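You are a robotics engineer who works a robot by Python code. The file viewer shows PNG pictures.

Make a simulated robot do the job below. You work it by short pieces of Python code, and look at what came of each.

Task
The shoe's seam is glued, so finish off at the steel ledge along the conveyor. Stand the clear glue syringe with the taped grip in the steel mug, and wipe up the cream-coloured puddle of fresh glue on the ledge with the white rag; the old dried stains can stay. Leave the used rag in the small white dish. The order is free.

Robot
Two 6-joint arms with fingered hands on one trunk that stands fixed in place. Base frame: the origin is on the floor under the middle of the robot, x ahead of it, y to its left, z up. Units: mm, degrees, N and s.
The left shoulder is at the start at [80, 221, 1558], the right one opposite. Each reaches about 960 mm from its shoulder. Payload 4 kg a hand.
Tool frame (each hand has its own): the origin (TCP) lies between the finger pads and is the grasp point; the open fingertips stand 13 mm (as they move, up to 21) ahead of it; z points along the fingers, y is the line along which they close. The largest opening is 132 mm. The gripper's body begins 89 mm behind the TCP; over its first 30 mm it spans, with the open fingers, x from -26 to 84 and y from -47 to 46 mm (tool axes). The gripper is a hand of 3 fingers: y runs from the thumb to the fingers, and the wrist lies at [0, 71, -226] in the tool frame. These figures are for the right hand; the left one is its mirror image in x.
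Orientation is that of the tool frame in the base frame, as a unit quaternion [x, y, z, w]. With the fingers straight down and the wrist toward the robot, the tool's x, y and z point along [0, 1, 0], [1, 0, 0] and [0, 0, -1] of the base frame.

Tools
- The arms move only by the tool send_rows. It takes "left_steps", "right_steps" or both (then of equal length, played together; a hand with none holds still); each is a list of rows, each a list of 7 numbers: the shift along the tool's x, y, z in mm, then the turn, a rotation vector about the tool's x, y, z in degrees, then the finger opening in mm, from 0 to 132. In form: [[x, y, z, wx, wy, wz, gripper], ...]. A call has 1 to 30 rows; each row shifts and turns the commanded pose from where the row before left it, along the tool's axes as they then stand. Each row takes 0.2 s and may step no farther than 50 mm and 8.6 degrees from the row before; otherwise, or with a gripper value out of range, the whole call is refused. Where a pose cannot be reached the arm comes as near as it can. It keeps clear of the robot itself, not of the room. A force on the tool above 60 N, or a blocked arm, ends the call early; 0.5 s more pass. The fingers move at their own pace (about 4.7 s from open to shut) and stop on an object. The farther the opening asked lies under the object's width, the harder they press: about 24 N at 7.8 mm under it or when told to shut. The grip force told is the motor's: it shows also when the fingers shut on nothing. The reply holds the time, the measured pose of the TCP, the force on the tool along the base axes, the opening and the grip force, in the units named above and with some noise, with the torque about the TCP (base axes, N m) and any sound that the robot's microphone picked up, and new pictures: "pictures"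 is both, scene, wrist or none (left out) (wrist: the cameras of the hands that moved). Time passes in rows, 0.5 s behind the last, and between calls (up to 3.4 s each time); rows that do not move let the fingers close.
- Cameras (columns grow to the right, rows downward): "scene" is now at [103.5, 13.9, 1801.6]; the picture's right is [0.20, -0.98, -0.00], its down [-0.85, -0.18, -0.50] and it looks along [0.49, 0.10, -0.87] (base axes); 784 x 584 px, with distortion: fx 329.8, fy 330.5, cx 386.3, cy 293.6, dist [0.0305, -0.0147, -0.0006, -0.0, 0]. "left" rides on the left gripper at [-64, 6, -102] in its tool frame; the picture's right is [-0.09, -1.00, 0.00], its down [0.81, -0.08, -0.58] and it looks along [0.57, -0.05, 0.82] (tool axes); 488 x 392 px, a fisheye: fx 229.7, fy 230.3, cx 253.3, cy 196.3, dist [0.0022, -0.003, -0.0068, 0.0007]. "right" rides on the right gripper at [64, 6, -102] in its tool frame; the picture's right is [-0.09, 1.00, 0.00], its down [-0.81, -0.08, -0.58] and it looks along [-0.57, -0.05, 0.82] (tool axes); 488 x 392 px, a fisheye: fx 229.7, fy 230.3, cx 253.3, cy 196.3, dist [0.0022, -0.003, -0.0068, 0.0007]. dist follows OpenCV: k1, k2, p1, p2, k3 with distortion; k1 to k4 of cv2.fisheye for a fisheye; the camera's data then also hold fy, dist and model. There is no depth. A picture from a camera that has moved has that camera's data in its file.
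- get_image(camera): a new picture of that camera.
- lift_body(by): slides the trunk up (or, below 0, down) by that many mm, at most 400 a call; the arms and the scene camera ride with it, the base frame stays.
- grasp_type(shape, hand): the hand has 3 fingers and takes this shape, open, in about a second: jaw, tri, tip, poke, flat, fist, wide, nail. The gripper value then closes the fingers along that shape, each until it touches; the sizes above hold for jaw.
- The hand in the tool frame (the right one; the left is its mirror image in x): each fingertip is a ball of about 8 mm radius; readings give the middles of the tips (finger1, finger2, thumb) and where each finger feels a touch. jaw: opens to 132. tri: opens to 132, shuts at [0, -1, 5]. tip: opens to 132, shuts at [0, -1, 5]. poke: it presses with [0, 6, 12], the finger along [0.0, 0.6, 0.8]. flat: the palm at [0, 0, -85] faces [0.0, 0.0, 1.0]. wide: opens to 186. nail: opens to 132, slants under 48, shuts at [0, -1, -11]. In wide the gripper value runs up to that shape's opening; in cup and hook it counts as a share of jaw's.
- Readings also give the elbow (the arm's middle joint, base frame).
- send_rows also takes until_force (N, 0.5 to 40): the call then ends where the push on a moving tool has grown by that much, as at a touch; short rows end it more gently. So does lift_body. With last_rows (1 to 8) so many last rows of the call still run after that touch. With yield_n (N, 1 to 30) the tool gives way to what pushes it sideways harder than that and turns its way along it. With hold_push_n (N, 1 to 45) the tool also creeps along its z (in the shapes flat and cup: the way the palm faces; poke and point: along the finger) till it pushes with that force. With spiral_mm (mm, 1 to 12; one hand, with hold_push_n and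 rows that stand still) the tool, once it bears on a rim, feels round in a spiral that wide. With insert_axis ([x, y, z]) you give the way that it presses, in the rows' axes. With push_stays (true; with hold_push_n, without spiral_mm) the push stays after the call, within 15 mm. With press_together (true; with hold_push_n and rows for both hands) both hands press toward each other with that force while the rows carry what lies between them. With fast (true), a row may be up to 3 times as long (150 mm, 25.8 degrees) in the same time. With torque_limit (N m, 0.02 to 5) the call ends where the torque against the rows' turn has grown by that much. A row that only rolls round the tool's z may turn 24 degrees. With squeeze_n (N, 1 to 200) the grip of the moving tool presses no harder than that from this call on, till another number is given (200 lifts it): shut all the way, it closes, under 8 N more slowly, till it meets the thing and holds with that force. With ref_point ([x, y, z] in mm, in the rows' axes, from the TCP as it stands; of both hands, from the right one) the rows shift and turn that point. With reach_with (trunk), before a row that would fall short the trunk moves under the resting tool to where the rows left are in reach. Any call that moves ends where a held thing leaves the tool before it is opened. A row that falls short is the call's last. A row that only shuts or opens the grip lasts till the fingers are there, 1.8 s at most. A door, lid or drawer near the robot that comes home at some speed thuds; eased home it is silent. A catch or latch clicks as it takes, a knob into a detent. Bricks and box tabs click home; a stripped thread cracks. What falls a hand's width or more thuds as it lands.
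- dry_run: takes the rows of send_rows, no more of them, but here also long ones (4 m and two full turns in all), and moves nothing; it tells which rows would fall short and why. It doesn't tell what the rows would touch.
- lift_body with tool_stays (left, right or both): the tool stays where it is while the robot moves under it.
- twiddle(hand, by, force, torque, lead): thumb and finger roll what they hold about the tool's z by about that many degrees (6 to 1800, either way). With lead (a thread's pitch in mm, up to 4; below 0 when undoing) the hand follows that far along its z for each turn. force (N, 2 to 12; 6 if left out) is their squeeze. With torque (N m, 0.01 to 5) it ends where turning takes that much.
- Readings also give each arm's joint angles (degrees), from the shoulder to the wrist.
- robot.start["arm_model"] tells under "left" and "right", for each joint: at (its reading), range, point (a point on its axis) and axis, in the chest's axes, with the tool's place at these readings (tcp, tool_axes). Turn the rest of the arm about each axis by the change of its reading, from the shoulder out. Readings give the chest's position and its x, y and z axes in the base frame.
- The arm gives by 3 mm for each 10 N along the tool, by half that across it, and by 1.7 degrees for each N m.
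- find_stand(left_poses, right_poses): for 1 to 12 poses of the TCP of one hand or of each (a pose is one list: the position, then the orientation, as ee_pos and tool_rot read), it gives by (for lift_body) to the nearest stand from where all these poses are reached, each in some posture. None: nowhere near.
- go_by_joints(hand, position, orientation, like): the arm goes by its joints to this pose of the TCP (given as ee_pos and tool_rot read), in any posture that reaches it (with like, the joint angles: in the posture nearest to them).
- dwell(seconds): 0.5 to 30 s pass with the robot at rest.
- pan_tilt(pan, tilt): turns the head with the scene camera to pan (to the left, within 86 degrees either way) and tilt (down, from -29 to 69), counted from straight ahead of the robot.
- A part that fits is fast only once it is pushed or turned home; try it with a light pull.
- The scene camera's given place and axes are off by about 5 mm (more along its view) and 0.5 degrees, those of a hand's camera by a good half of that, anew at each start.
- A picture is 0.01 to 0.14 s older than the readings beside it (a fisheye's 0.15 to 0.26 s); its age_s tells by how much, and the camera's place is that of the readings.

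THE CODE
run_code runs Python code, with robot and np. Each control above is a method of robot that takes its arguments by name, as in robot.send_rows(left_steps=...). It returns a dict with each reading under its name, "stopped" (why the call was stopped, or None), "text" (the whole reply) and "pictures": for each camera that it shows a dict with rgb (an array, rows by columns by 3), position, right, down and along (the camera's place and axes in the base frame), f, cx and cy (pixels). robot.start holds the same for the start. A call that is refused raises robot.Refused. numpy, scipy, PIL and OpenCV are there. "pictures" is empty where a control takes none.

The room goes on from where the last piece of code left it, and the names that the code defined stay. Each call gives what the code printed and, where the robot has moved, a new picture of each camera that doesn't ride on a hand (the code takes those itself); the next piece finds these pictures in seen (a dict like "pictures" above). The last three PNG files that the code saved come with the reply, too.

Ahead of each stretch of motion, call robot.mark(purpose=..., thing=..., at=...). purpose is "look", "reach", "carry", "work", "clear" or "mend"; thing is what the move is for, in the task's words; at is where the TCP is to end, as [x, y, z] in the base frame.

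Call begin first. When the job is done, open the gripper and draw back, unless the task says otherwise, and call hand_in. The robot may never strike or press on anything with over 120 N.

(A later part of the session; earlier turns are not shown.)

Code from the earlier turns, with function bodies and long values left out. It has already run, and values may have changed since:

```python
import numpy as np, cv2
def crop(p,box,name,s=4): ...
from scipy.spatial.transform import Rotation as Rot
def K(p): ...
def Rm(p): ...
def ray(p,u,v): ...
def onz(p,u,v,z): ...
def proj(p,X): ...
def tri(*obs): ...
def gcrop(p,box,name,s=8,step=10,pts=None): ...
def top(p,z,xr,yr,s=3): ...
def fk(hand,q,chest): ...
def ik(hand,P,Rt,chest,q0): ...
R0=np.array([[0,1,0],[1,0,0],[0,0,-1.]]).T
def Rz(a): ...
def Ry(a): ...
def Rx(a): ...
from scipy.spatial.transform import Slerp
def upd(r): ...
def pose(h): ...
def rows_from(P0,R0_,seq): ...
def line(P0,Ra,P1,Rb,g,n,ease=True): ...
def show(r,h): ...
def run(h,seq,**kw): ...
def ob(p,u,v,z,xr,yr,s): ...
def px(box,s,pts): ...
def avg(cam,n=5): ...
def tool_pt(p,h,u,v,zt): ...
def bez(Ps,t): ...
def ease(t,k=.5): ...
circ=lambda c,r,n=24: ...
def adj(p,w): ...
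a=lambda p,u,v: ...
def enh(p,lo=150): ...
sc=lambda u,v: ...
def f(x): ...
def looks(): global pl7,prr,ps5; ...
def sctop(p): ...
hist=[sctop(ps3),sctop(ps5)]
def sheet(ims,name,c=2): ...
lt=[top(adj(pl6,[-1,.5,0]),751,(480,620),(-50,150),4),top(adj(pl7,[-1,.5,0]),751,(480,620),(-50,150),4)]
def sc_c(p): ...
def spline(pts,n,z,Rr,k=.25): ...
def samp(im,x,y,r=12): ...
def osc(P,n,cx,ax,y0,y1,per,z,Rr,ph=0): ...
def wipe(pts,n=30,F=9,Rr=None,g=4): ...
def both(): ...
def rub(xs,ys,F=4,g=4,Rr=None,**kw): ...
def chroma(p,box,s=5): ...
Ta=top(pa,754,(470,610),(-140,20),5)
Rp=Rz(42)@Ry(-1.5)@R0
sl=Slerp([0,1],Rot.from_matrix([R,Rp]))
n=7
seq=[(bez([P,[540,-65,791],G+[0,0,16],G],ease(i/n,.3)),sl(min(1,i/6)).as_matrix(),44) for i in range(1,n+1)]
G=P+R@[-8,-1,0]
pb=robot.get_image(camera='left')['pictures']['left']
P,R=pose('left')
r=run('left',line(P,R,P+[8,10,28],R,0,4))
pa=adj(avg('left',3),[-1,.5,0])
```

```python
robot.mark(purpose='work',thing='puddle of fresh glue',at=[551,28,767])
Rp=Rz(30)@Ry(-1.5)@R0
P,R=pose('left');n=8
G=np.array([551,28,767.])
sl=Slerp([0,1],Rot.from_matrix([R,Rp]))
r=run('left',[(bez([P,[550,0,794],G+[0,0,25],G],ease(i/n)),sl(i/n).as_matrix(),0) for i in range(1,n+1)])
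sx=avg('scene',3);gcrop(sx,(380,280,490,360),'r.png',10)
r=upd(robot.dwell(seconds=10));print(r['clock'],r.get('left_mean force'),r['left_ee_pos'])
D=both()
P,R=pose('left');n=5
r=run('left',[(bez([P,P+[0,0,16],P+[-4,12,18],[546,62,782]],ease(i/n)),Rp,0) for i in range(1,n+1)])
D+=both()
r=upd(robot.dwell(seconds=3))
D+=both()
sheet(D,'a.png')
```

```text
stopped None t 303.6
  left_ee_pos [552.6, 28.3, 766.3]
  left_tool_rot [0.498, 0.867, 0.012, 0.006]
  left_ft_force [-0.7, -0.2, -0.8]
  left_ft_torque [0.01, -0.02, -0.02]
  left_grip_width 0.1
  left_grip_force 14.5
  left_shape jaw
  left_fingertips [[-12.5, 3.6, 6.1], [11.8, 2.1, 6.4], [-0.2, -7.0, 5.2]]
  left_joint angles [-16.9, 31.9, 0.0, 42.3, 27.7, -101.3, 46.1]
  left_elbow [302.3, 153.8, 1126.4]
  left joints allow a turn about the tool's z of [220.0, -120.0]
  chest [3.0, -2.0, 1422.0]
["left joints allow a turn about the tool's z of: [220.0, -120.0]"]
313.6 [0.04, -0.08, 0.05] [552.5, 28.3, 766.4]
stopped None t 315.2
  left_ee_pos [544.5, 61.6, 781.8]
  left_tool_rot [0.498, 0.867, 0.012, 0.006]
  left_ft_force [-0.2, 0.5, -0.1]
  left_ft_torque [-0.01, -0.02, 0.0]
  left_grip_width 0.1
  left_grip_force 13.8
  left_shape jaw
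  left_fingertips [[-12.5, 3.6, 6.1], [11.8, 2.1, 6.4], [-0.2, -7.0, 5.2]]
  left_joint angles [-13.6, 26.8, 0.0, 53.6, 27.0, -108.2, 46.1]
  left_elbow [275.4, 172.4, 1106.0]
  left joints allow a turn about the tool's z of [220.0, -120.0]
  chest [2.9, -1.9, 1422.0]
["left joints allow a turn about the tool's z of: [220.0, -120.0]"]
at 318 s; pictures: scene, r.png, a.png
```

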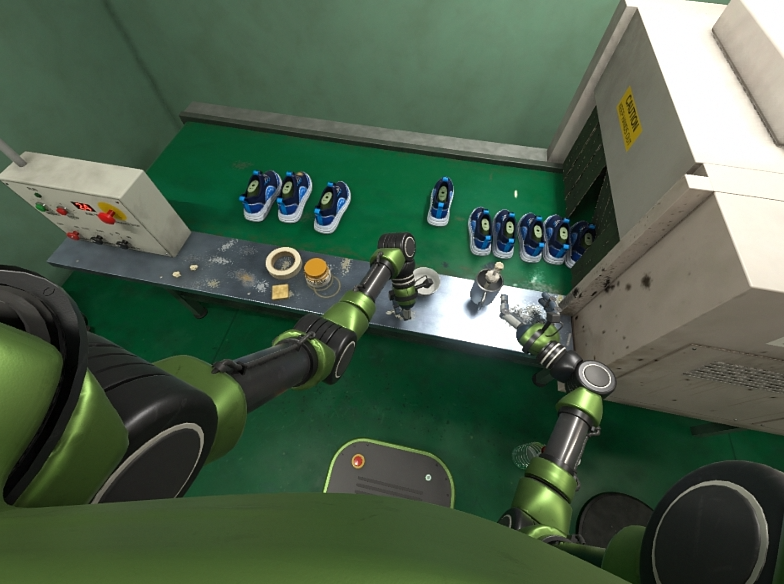

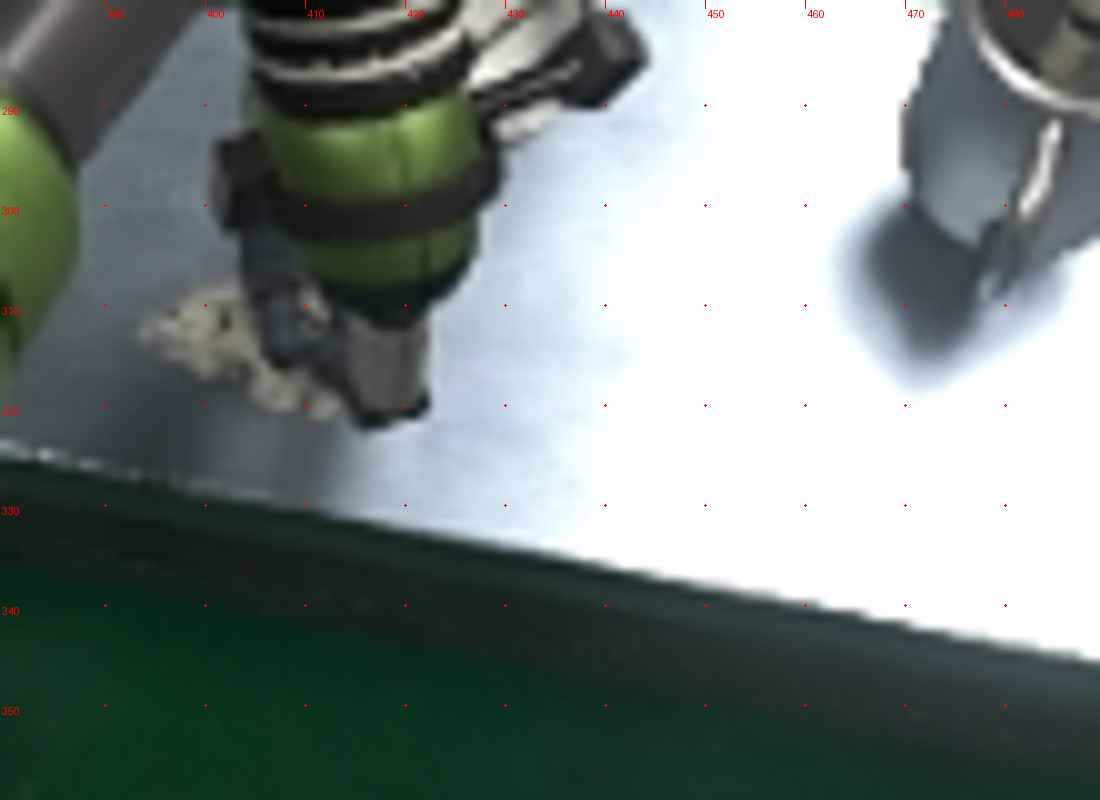

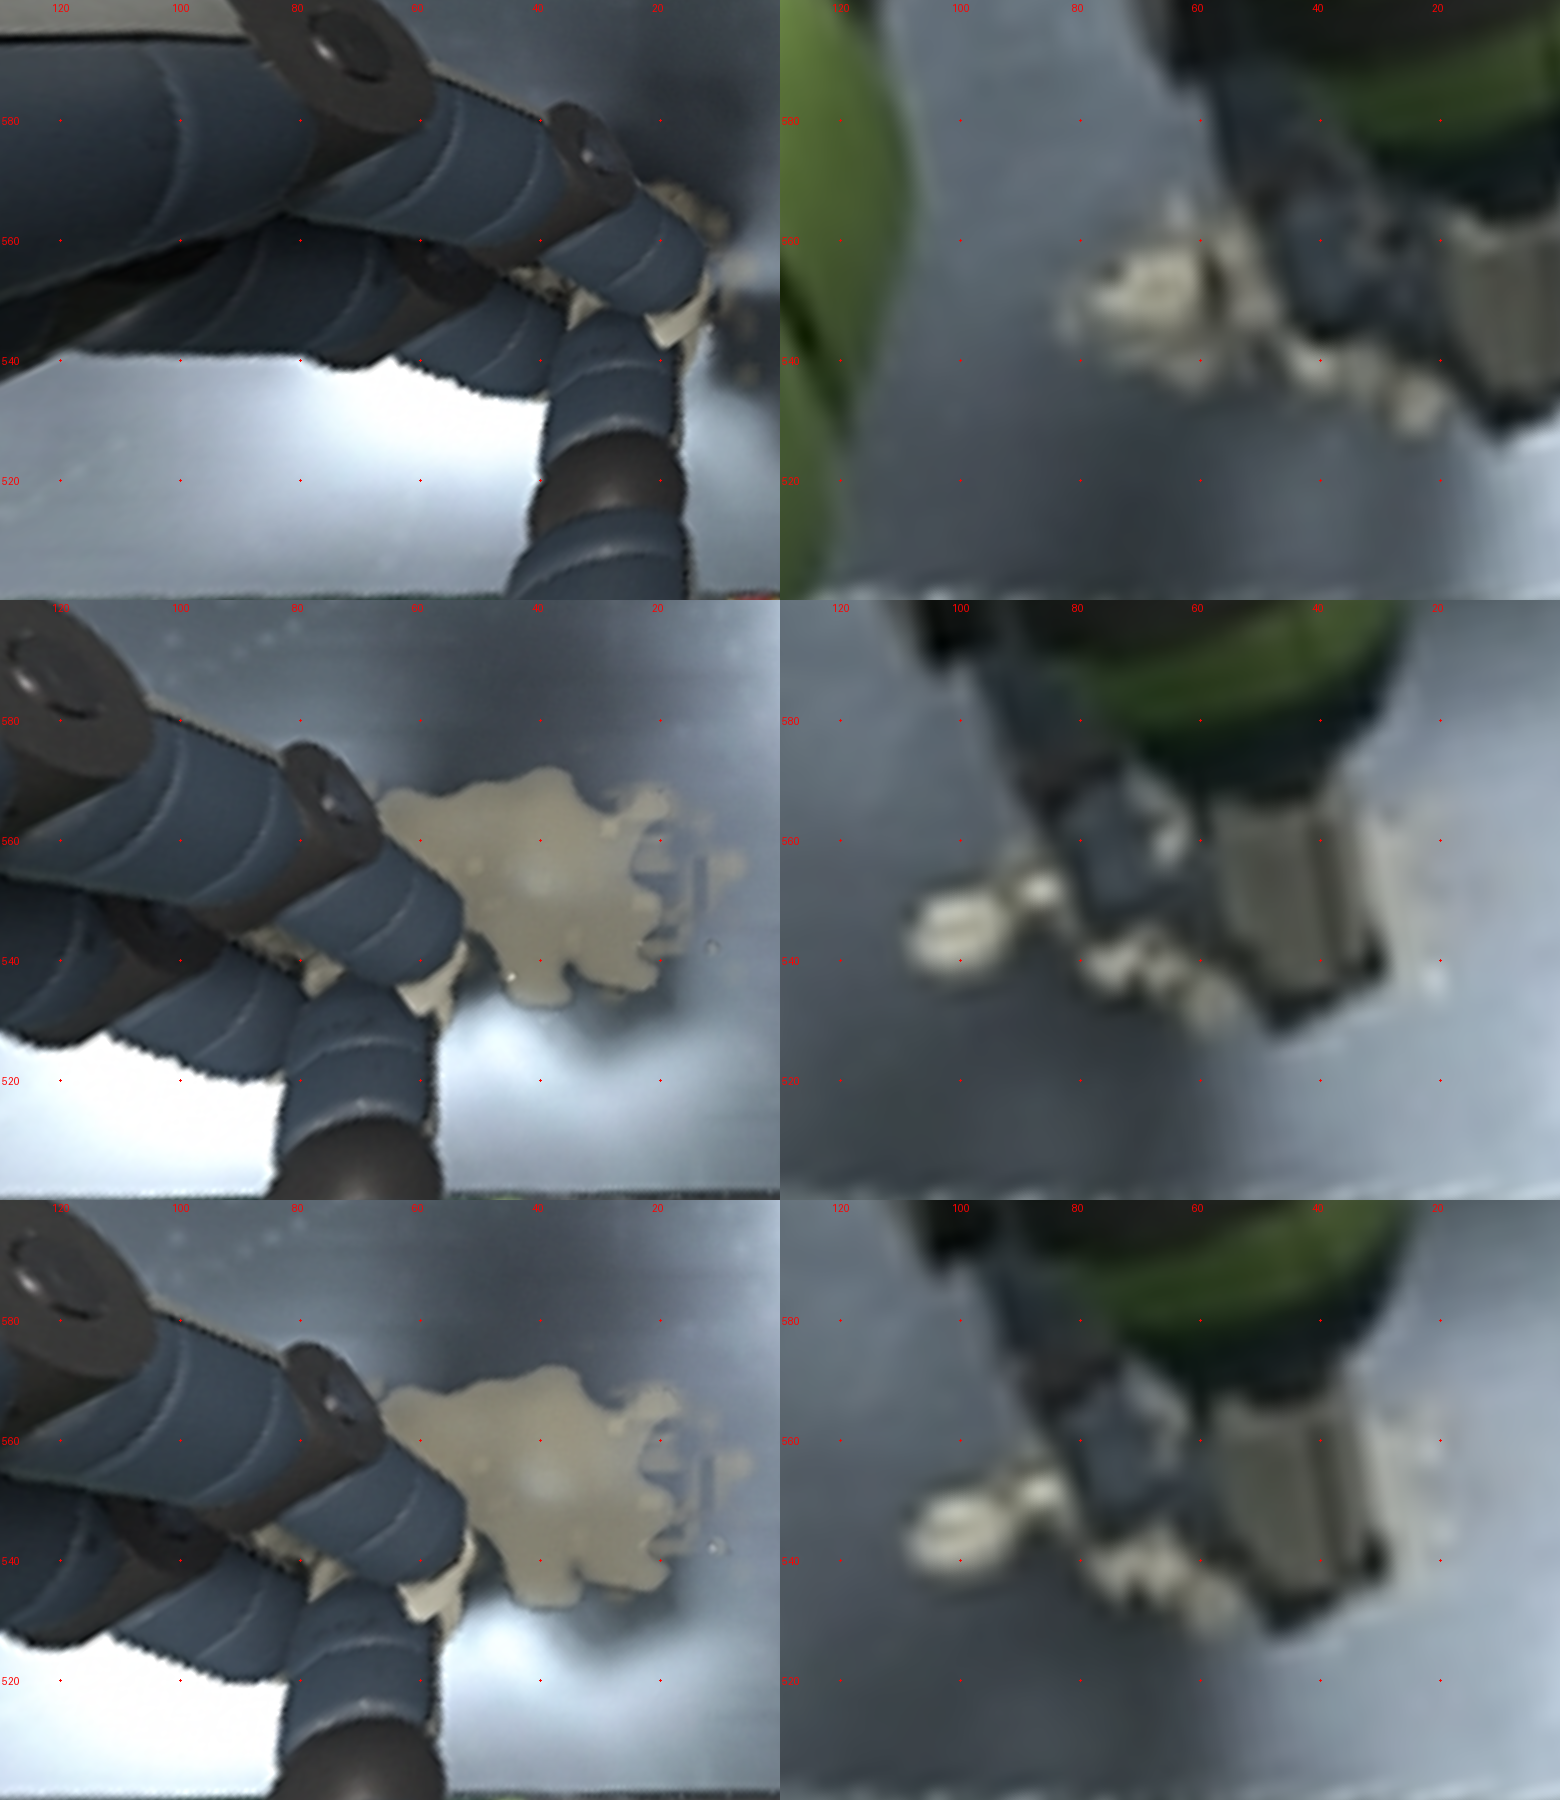

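```python
robot.mark(purpose='work',thing='puddle of fresh glue',at=[552,39,785])
Rp=Rz(80)@Ry(-1.5)@R0
P,R=pose('left');n=7
G=np.array([552,39,766.])
sl=Slerp([0,1],Rot.from_matrix([R,Rp]))
r=run('left',[(bez([P,[551,45,784],G+[0,0,14],G],ease(i/n)),sl(min(1,i/6)).as_matrix(),0) for i in range(1,n+1)])
if r is not None:
    P,R=pose('left')
    r=run('left',[(P,R,0),(P,R,0),(P,R,32)],hold_push_n=1.5)
    P,R=pose('left')
    r=run('left',line(P,R,P+[0,0,19],R,44,3))
    D=both()
    for i in range(2):
        r=upd(robot.dwell(seconds=15));print(r['clock'])
        D+=both()
    sheet(D,'a.png')
```

```text
stopped None t 320.1
  left_ee_pos [552.9, 40.0, 765.8]
  left_tool_rot [0.091, 0.996, 0.013, -0.001]
  left_ft_force [-1.1, -0.2, 1.4]
  left_ft_torque [-0.02, 0.01, 0.0]
  left_grip_width 0.1
  left_grip_force 14.3
  left_shape jaw
  left_fingertips [[-12.5, 3.6, 6.1], [12.0, 2.1, 5.8], [-0.2, -7.0, 5.2]]
  left_joint angles [-13.6, 20.1, 0.0, 61.4, 39.0, -81.4, 87.1]
  left_elbow [241.7, 182.2, 1086.4]
  left joints allow a turn about the tool's z of [270.0, -70.0]
  chest [2.3, 0.0, 1421.8]
["left joints allow a turn about the tool's z of: [270.0, -70.0]"]
stopped None t 321.4
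  left_ee_pos [552.5, 39.9, 765.6]
  left_tool_rot [0.088, 0.996, 0.013, -0.001]
  left_ft_force [-0.8, -0.9, 0.7]
  left_mean force [0.09, -0.06, 0.34]
  left_ft_torque [-0.01, 0.02, -0.03]
  left_grip_width 32.3
  left_grip_force 0.2
  left_shape jaw
  left_fingertips [[-12.5, 23.5, 6.5], [12.0, 23.9, 5.0], [0.3, -25.0, 4.0]]
  left_joint angles [-13.6, 19.9, 0.0, 61.5, 39.0, -81.2, 87.5]
  left_elbow [238.1, 180.2, 1084.2]
  left joints allow a turn about the tool's z of [270.0, -70.0]
  chest [2.2, 0.0, 1421.8]
["left joints allow a turn about the tool's z of: [270.0, -70.0]"]
stopped None t 322.5
  left_ee_pos [553.2, 39.4, 785.5]
  left_tool_rot [0.087, 0.996, 0.013, 0.0]
  left_ft_force [0.0, -0.8, 0.5]
  left_ft_torque [0.02, -0.04, 0.0]
  left_grip_width 43.7
  left_grip_force 0.0
  left_shape jaw
  left_fingertips [[-11.9, 30.4, 4.6], [12.5, 30.1, 5.2], [0.2, -31.2, 4.1]]
  left_joint angles [-13.7, 19.1, 0.0, 65.9, 38.7, -83.9, 89.7]
  left_elbow [234.8, 184.3, 1082.5]
  left joints allow a turn about the tool's z of [270.0, -70.0]
  chest [2.2, 0.0, 1421.8]
["left joints allow a turn about the tool's z of: [270.0, -70.0]"]
337.5
352.5
at 353 s; pictures: scene, a.png
```

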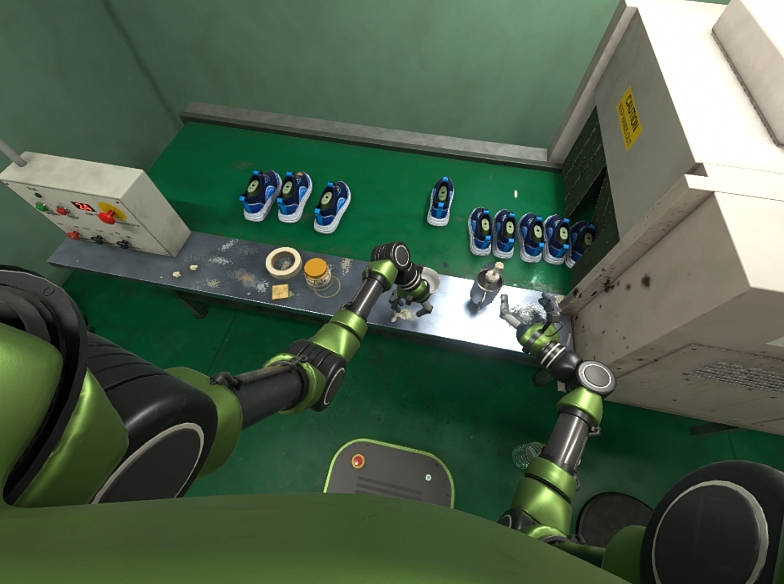

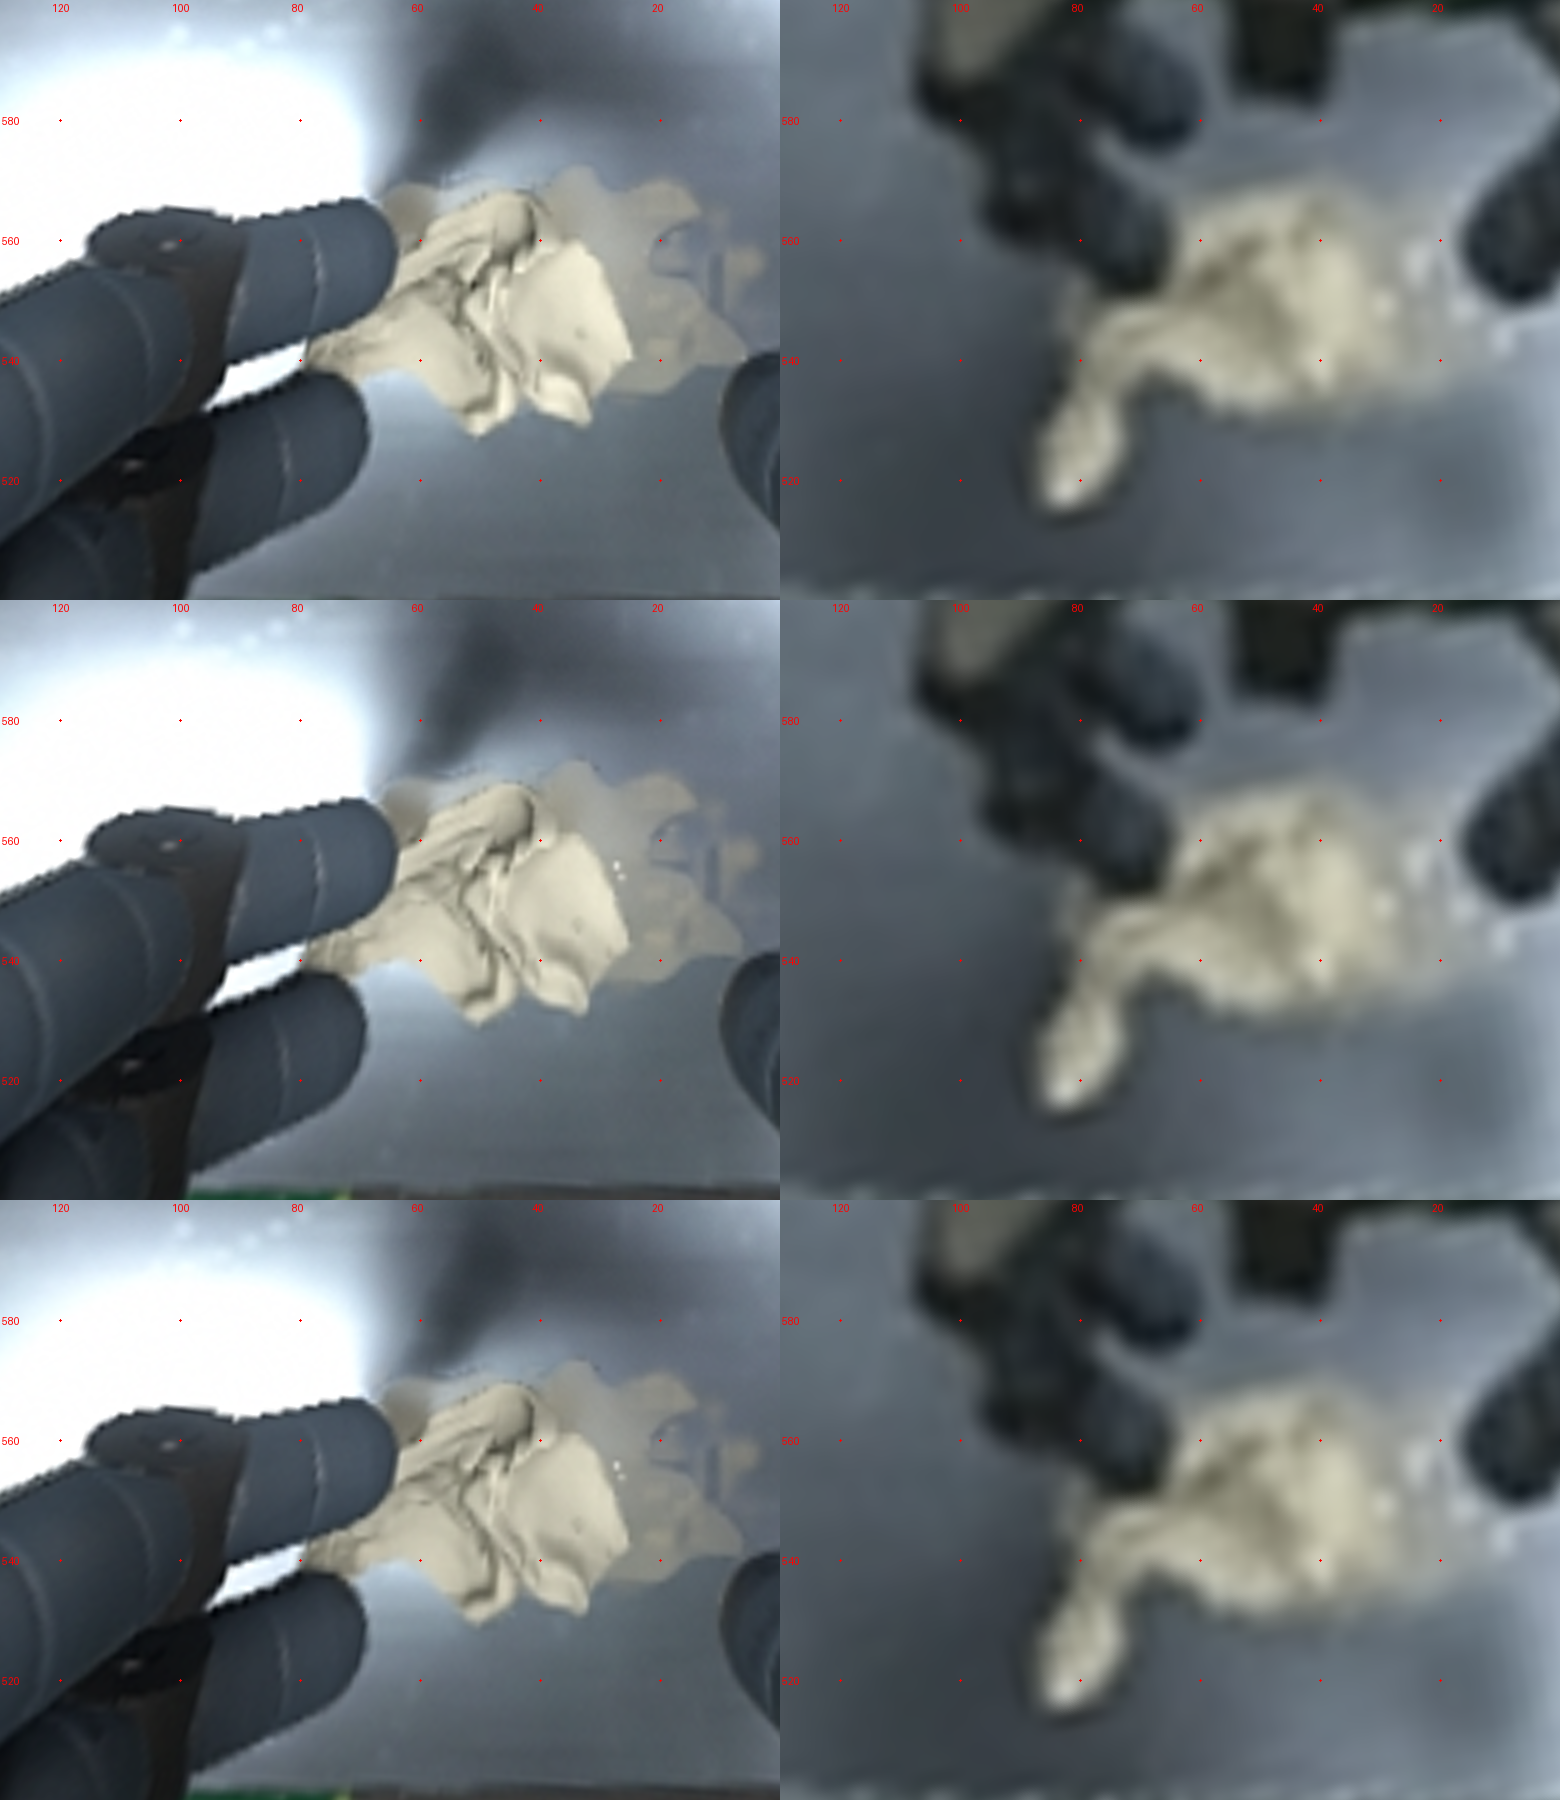

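```python
print(pose('left'))
from PIL import Image
pl=avg('left',4); ps=avg('scene',4)
Image.fromarray(np.clip(pl['rgb'],0,255).astype(np.uint8)).resize((976,784),Image.LANCZOS).save('a_left.png')
Image.fromarray(np.clip(ps['rgb'],0,255).astype(np.uint8)).resize((1568,1168),Image.LANCZOS).save('a_scene.png')
```

```text
(array([553.1,  39.3, 785.5]), array([[-1. ,  0.2,  0. ],
       [ 0.2,  1. ,  0. ],
       [ 0. ,  0. , -1. ]]))
at 353 s; pictures: a_left.png, a_scene.png
```

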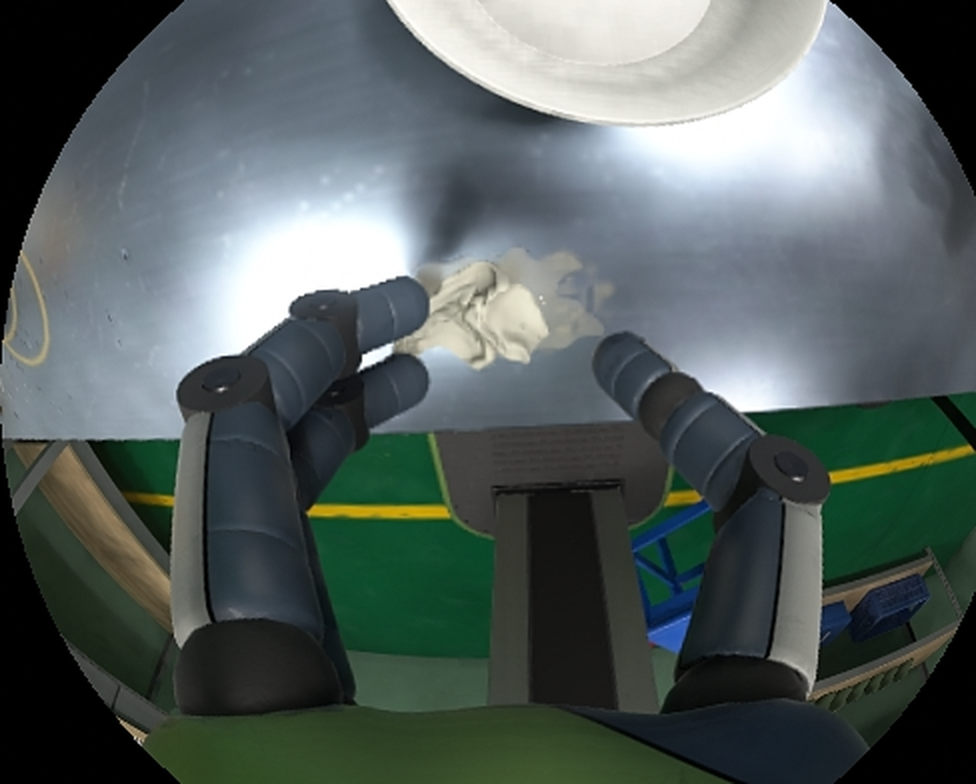

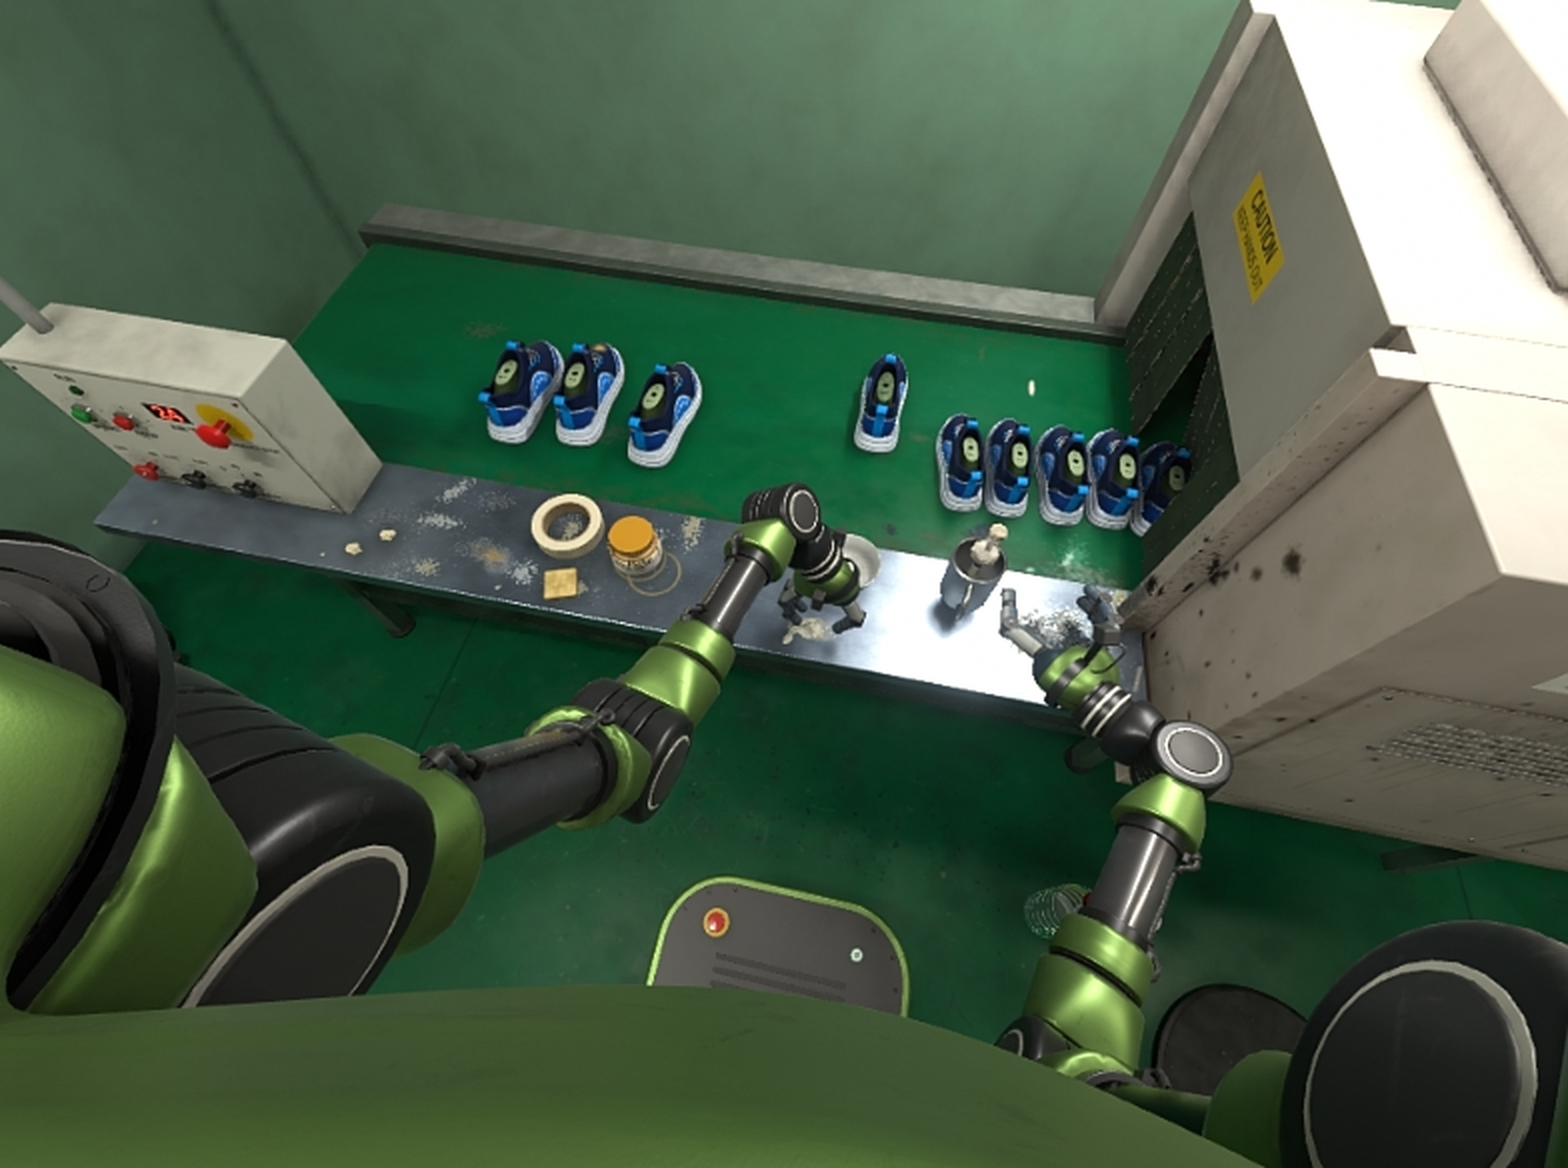

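```python
print(type(hist), len(hist), type(lt), len(lt))
try:
    print([ (h.size if hasattr(h,'size') else type(h)) for h in hist]); print([ (h.size if hasattr(h,'size') else type(h)) for h in lt])
except Exception as e: print(e)
sheet(both(),'b.png',2)
try:
    sheet([h for h in hist],'h.png',4)
    sheet([h for h in lt],'lt.png',4)
except Exception as e: print(e)
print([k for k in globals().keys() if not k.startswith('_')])
```

```text
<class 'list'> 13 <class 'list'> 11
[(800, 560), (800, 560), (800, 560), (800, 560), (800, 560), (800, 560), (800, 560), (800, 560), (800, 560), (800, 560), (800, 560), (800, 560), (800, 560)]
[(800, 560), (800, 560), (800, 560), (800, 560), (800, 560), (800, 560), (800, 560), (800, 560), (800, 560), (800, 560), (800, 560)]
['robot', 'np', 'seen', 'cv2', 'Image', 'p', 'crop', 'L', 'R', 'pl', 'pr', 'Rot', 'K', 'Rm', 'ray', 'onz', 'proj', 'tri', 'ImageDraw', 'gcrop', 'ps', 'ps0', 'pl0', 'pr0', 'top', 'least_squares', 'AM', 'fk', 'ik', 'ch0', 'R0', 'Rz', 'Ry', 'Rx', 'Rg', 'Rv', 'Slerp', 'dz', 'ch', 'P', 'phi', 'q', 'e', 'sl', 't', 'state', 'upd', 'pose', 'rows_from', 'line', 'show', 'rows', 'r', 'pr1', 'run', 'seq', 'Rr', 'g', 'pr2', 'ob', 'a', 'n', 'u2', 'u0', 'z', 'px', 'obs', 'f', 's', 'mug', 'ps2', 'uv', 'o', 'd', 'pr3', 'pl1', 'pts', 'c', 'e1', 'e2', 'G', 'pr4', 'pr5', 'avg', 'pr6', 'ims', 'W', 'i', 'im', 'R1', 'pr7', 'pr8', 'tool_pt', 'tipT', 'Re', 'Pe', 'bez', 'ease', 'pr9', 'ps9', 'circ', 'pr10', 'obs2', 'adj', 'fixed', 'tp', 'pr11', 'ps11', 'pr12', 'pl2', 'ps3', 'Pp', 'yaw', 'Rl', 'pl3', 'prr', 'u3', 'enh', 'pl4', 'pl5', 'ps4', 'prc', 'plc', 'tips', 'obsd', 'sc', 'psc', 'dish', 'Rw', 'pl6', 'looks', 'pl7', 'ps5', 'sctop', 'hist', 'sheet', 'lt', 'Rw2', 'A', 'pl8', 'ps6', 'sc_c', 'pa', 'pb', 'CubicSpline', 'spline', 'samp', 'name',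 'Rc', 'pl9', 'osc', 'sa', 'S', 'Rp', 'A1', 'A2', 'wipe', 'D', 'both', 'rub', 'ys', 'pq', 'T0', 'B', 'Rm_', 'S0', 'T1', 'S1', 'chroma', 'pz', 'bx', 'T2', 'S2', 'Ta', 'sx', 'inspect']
at 353 s; pictures: b.png
```

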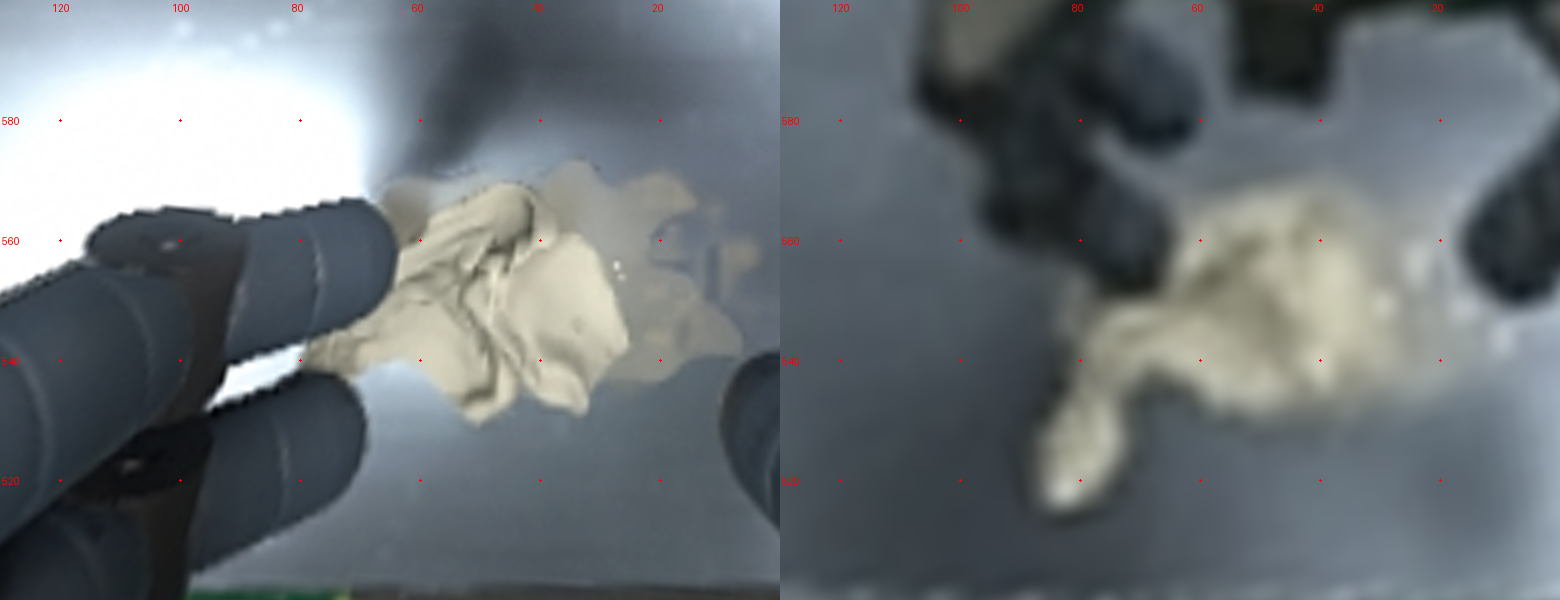

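```python
def sh(ims,name,c,sz):
    sheet([im.resize(sz) for im in ims],name,c)
sh(hist,'h2.png',4,(480,336)); sh(lt,'lt2.png',4,(480,336))
```

```text
at 353 s; pictures: h2.png, lt2.png
```

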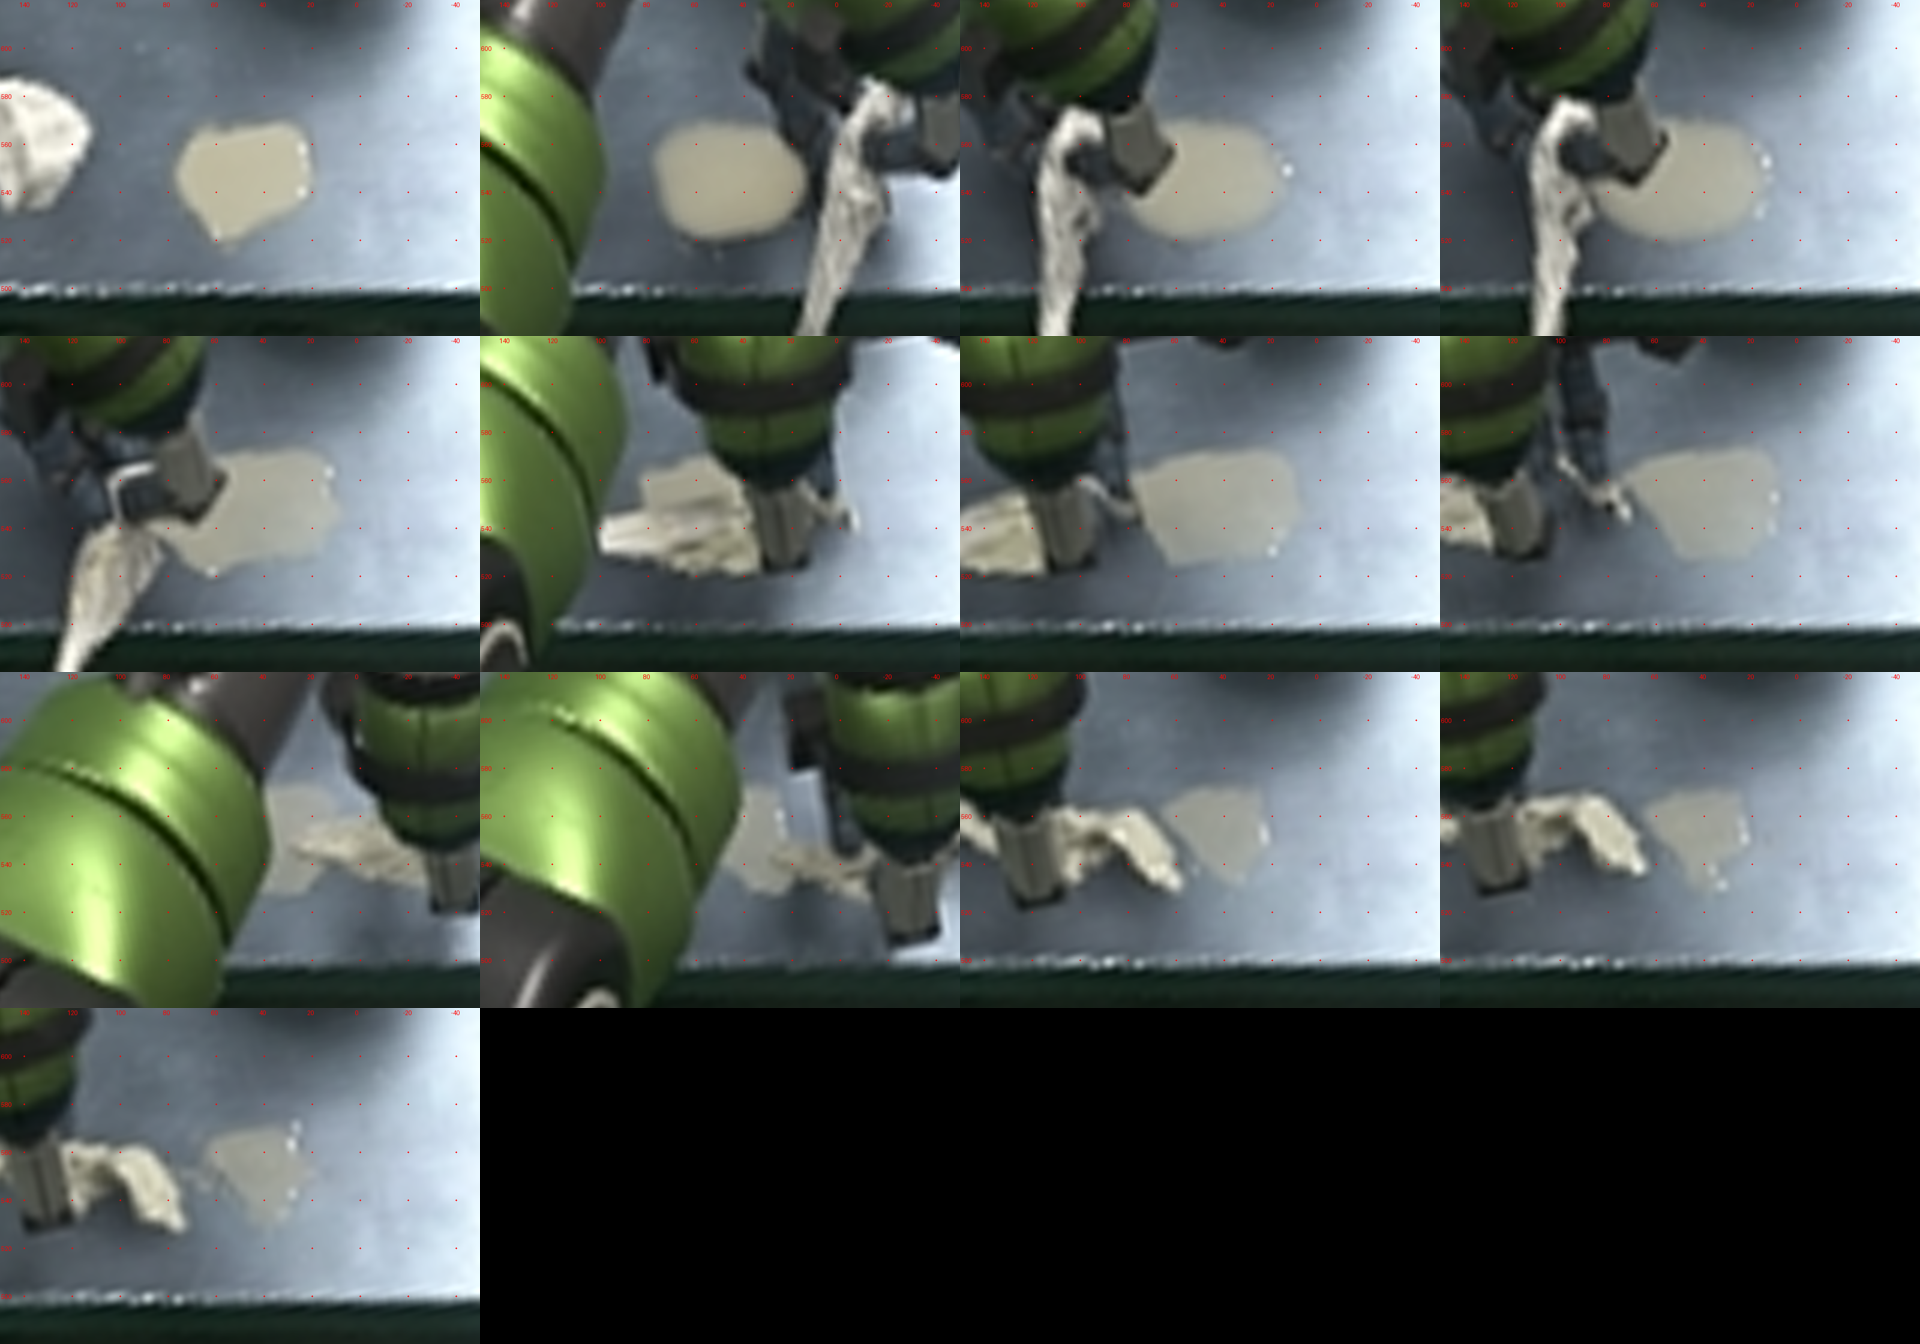

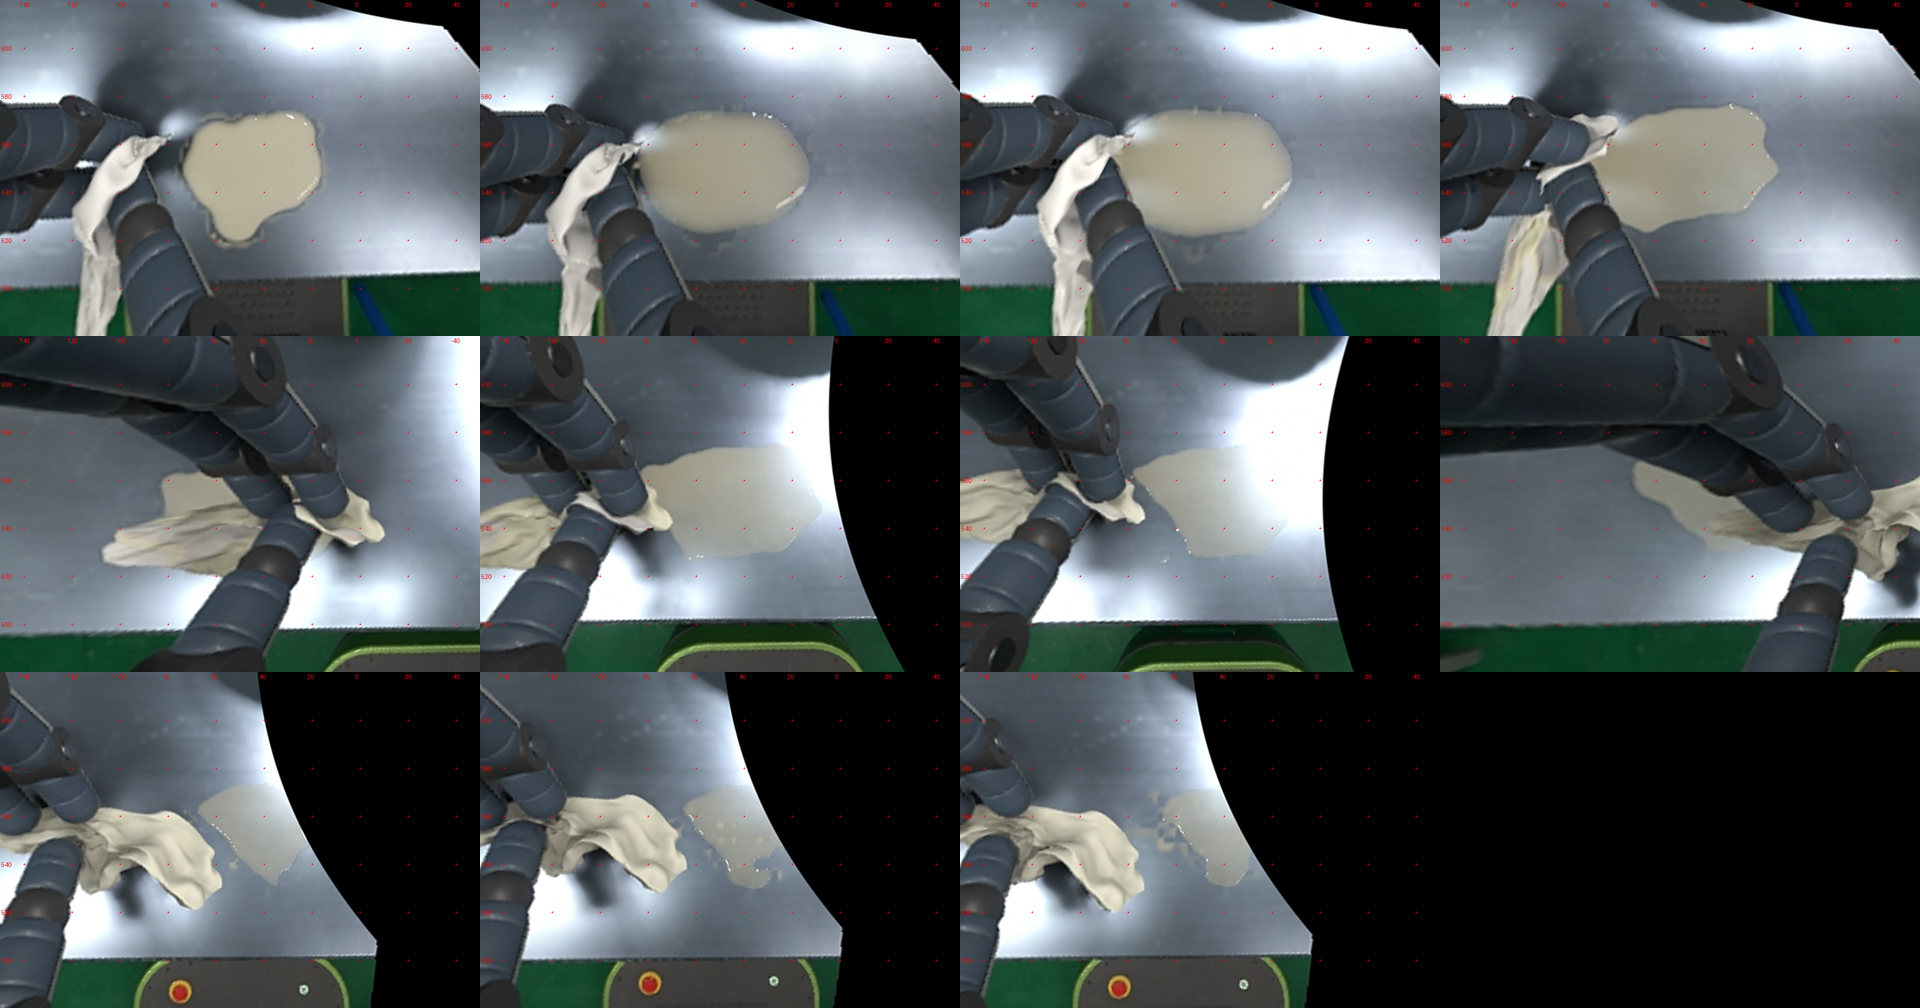

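```python
robot.mark(purpose='work',thing='wipe the glue with the white rag',at=[549,14,766])
P,R=pose('left')
A=np.array([549.,46.,781.])
seq=line(P,R,A,Rp,6,5)+[(A,Rp,6)]
r=run('left',seq)
P,R=pose('left')
r=run('left',line(P,R,[549,46,762],Rp,6,4,ease=False),until_force=3)
V0=both()
r=rub([549,549,549,549,549,549],[46,42,34,25,17,13],F=10,g=6)
V1=both()
sheet(V0+V1,'b.png',2)
```

```text
stopped None t 354.3
  left_ee_pos [548.3, 45.5, 779.7]
  left_tool_rot [0.087, 0.996, 0.013, -0.001]
  left_ft_force [-0.3, 0.5, -0.4]
  left_ft_torque [-0.02, -0.01, 0.0]
  left_grip_width 6.1
  left_grip_force 0.1
  left_shape jaw
  left_fingertips [[-11.9, 9.1, 5.1], [12.5, 10.0, 5.4], [0.7, -10.1, 2.9]]
  left_joint angles [-13.0, 18.3, 0.0, 66.4, 38.7, -84.1, 89.1]
  left_elbow [230.7, 185.2, 1078.2]
  left joints allow a turn about the tool's z of [270.0, -70.0]
  chest [2.2, 0.0, 1421.8]
["left joints allow a turn about the tool's z of: [270.0, -70.0]"]
stopped stopped in row 4 (left hand): the force on the tool changed by as much as was asked; the commanded pose now lies on the row's line, as far along as the tool got t 356.0
  left_ee_pos [549.5, 47.1, 765.5]
  left_tool_rot [0.087, 0.996, 0.011, 0.005]
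  left_ft_force [-0.4, -1.1, 0.5]
  left_ft_torque [-0.05, -0.01, -0.05]
  left_grip_width 6.0
  left_grip_force 0.1
  left_shape jaw
  left_fingertips [[-11.8, 11.2, 5.2], [11.8, 10.6, 5.7], [-0.2, -11.6, 4.6]]
  left_joint angles [-12.8, 18.7, 0.0, 63.2, 39.3, -81.6, 86.7]
  left_elbow [229.8, 183.7, 1079.3]
  left joints allow a turn about the tool's z of [270.0, -70.0]
  chest [2.4, 0.0, 1421.8]
["left joints allow a turn about the tool's z of: [270.0, -70.0]", "stopped in row 4 (left hand): the force on the tool changed by as much as was asked; the commanded pose now lies on the row's line, as far along as the tool got"]
None 357.9 [549.2, 12.5, 764.3] [-0.9, 3.9, 11.1] [None, None, [0.1, -11.4, 14.4]]
at 358 s; pictures: scene, b.png
```

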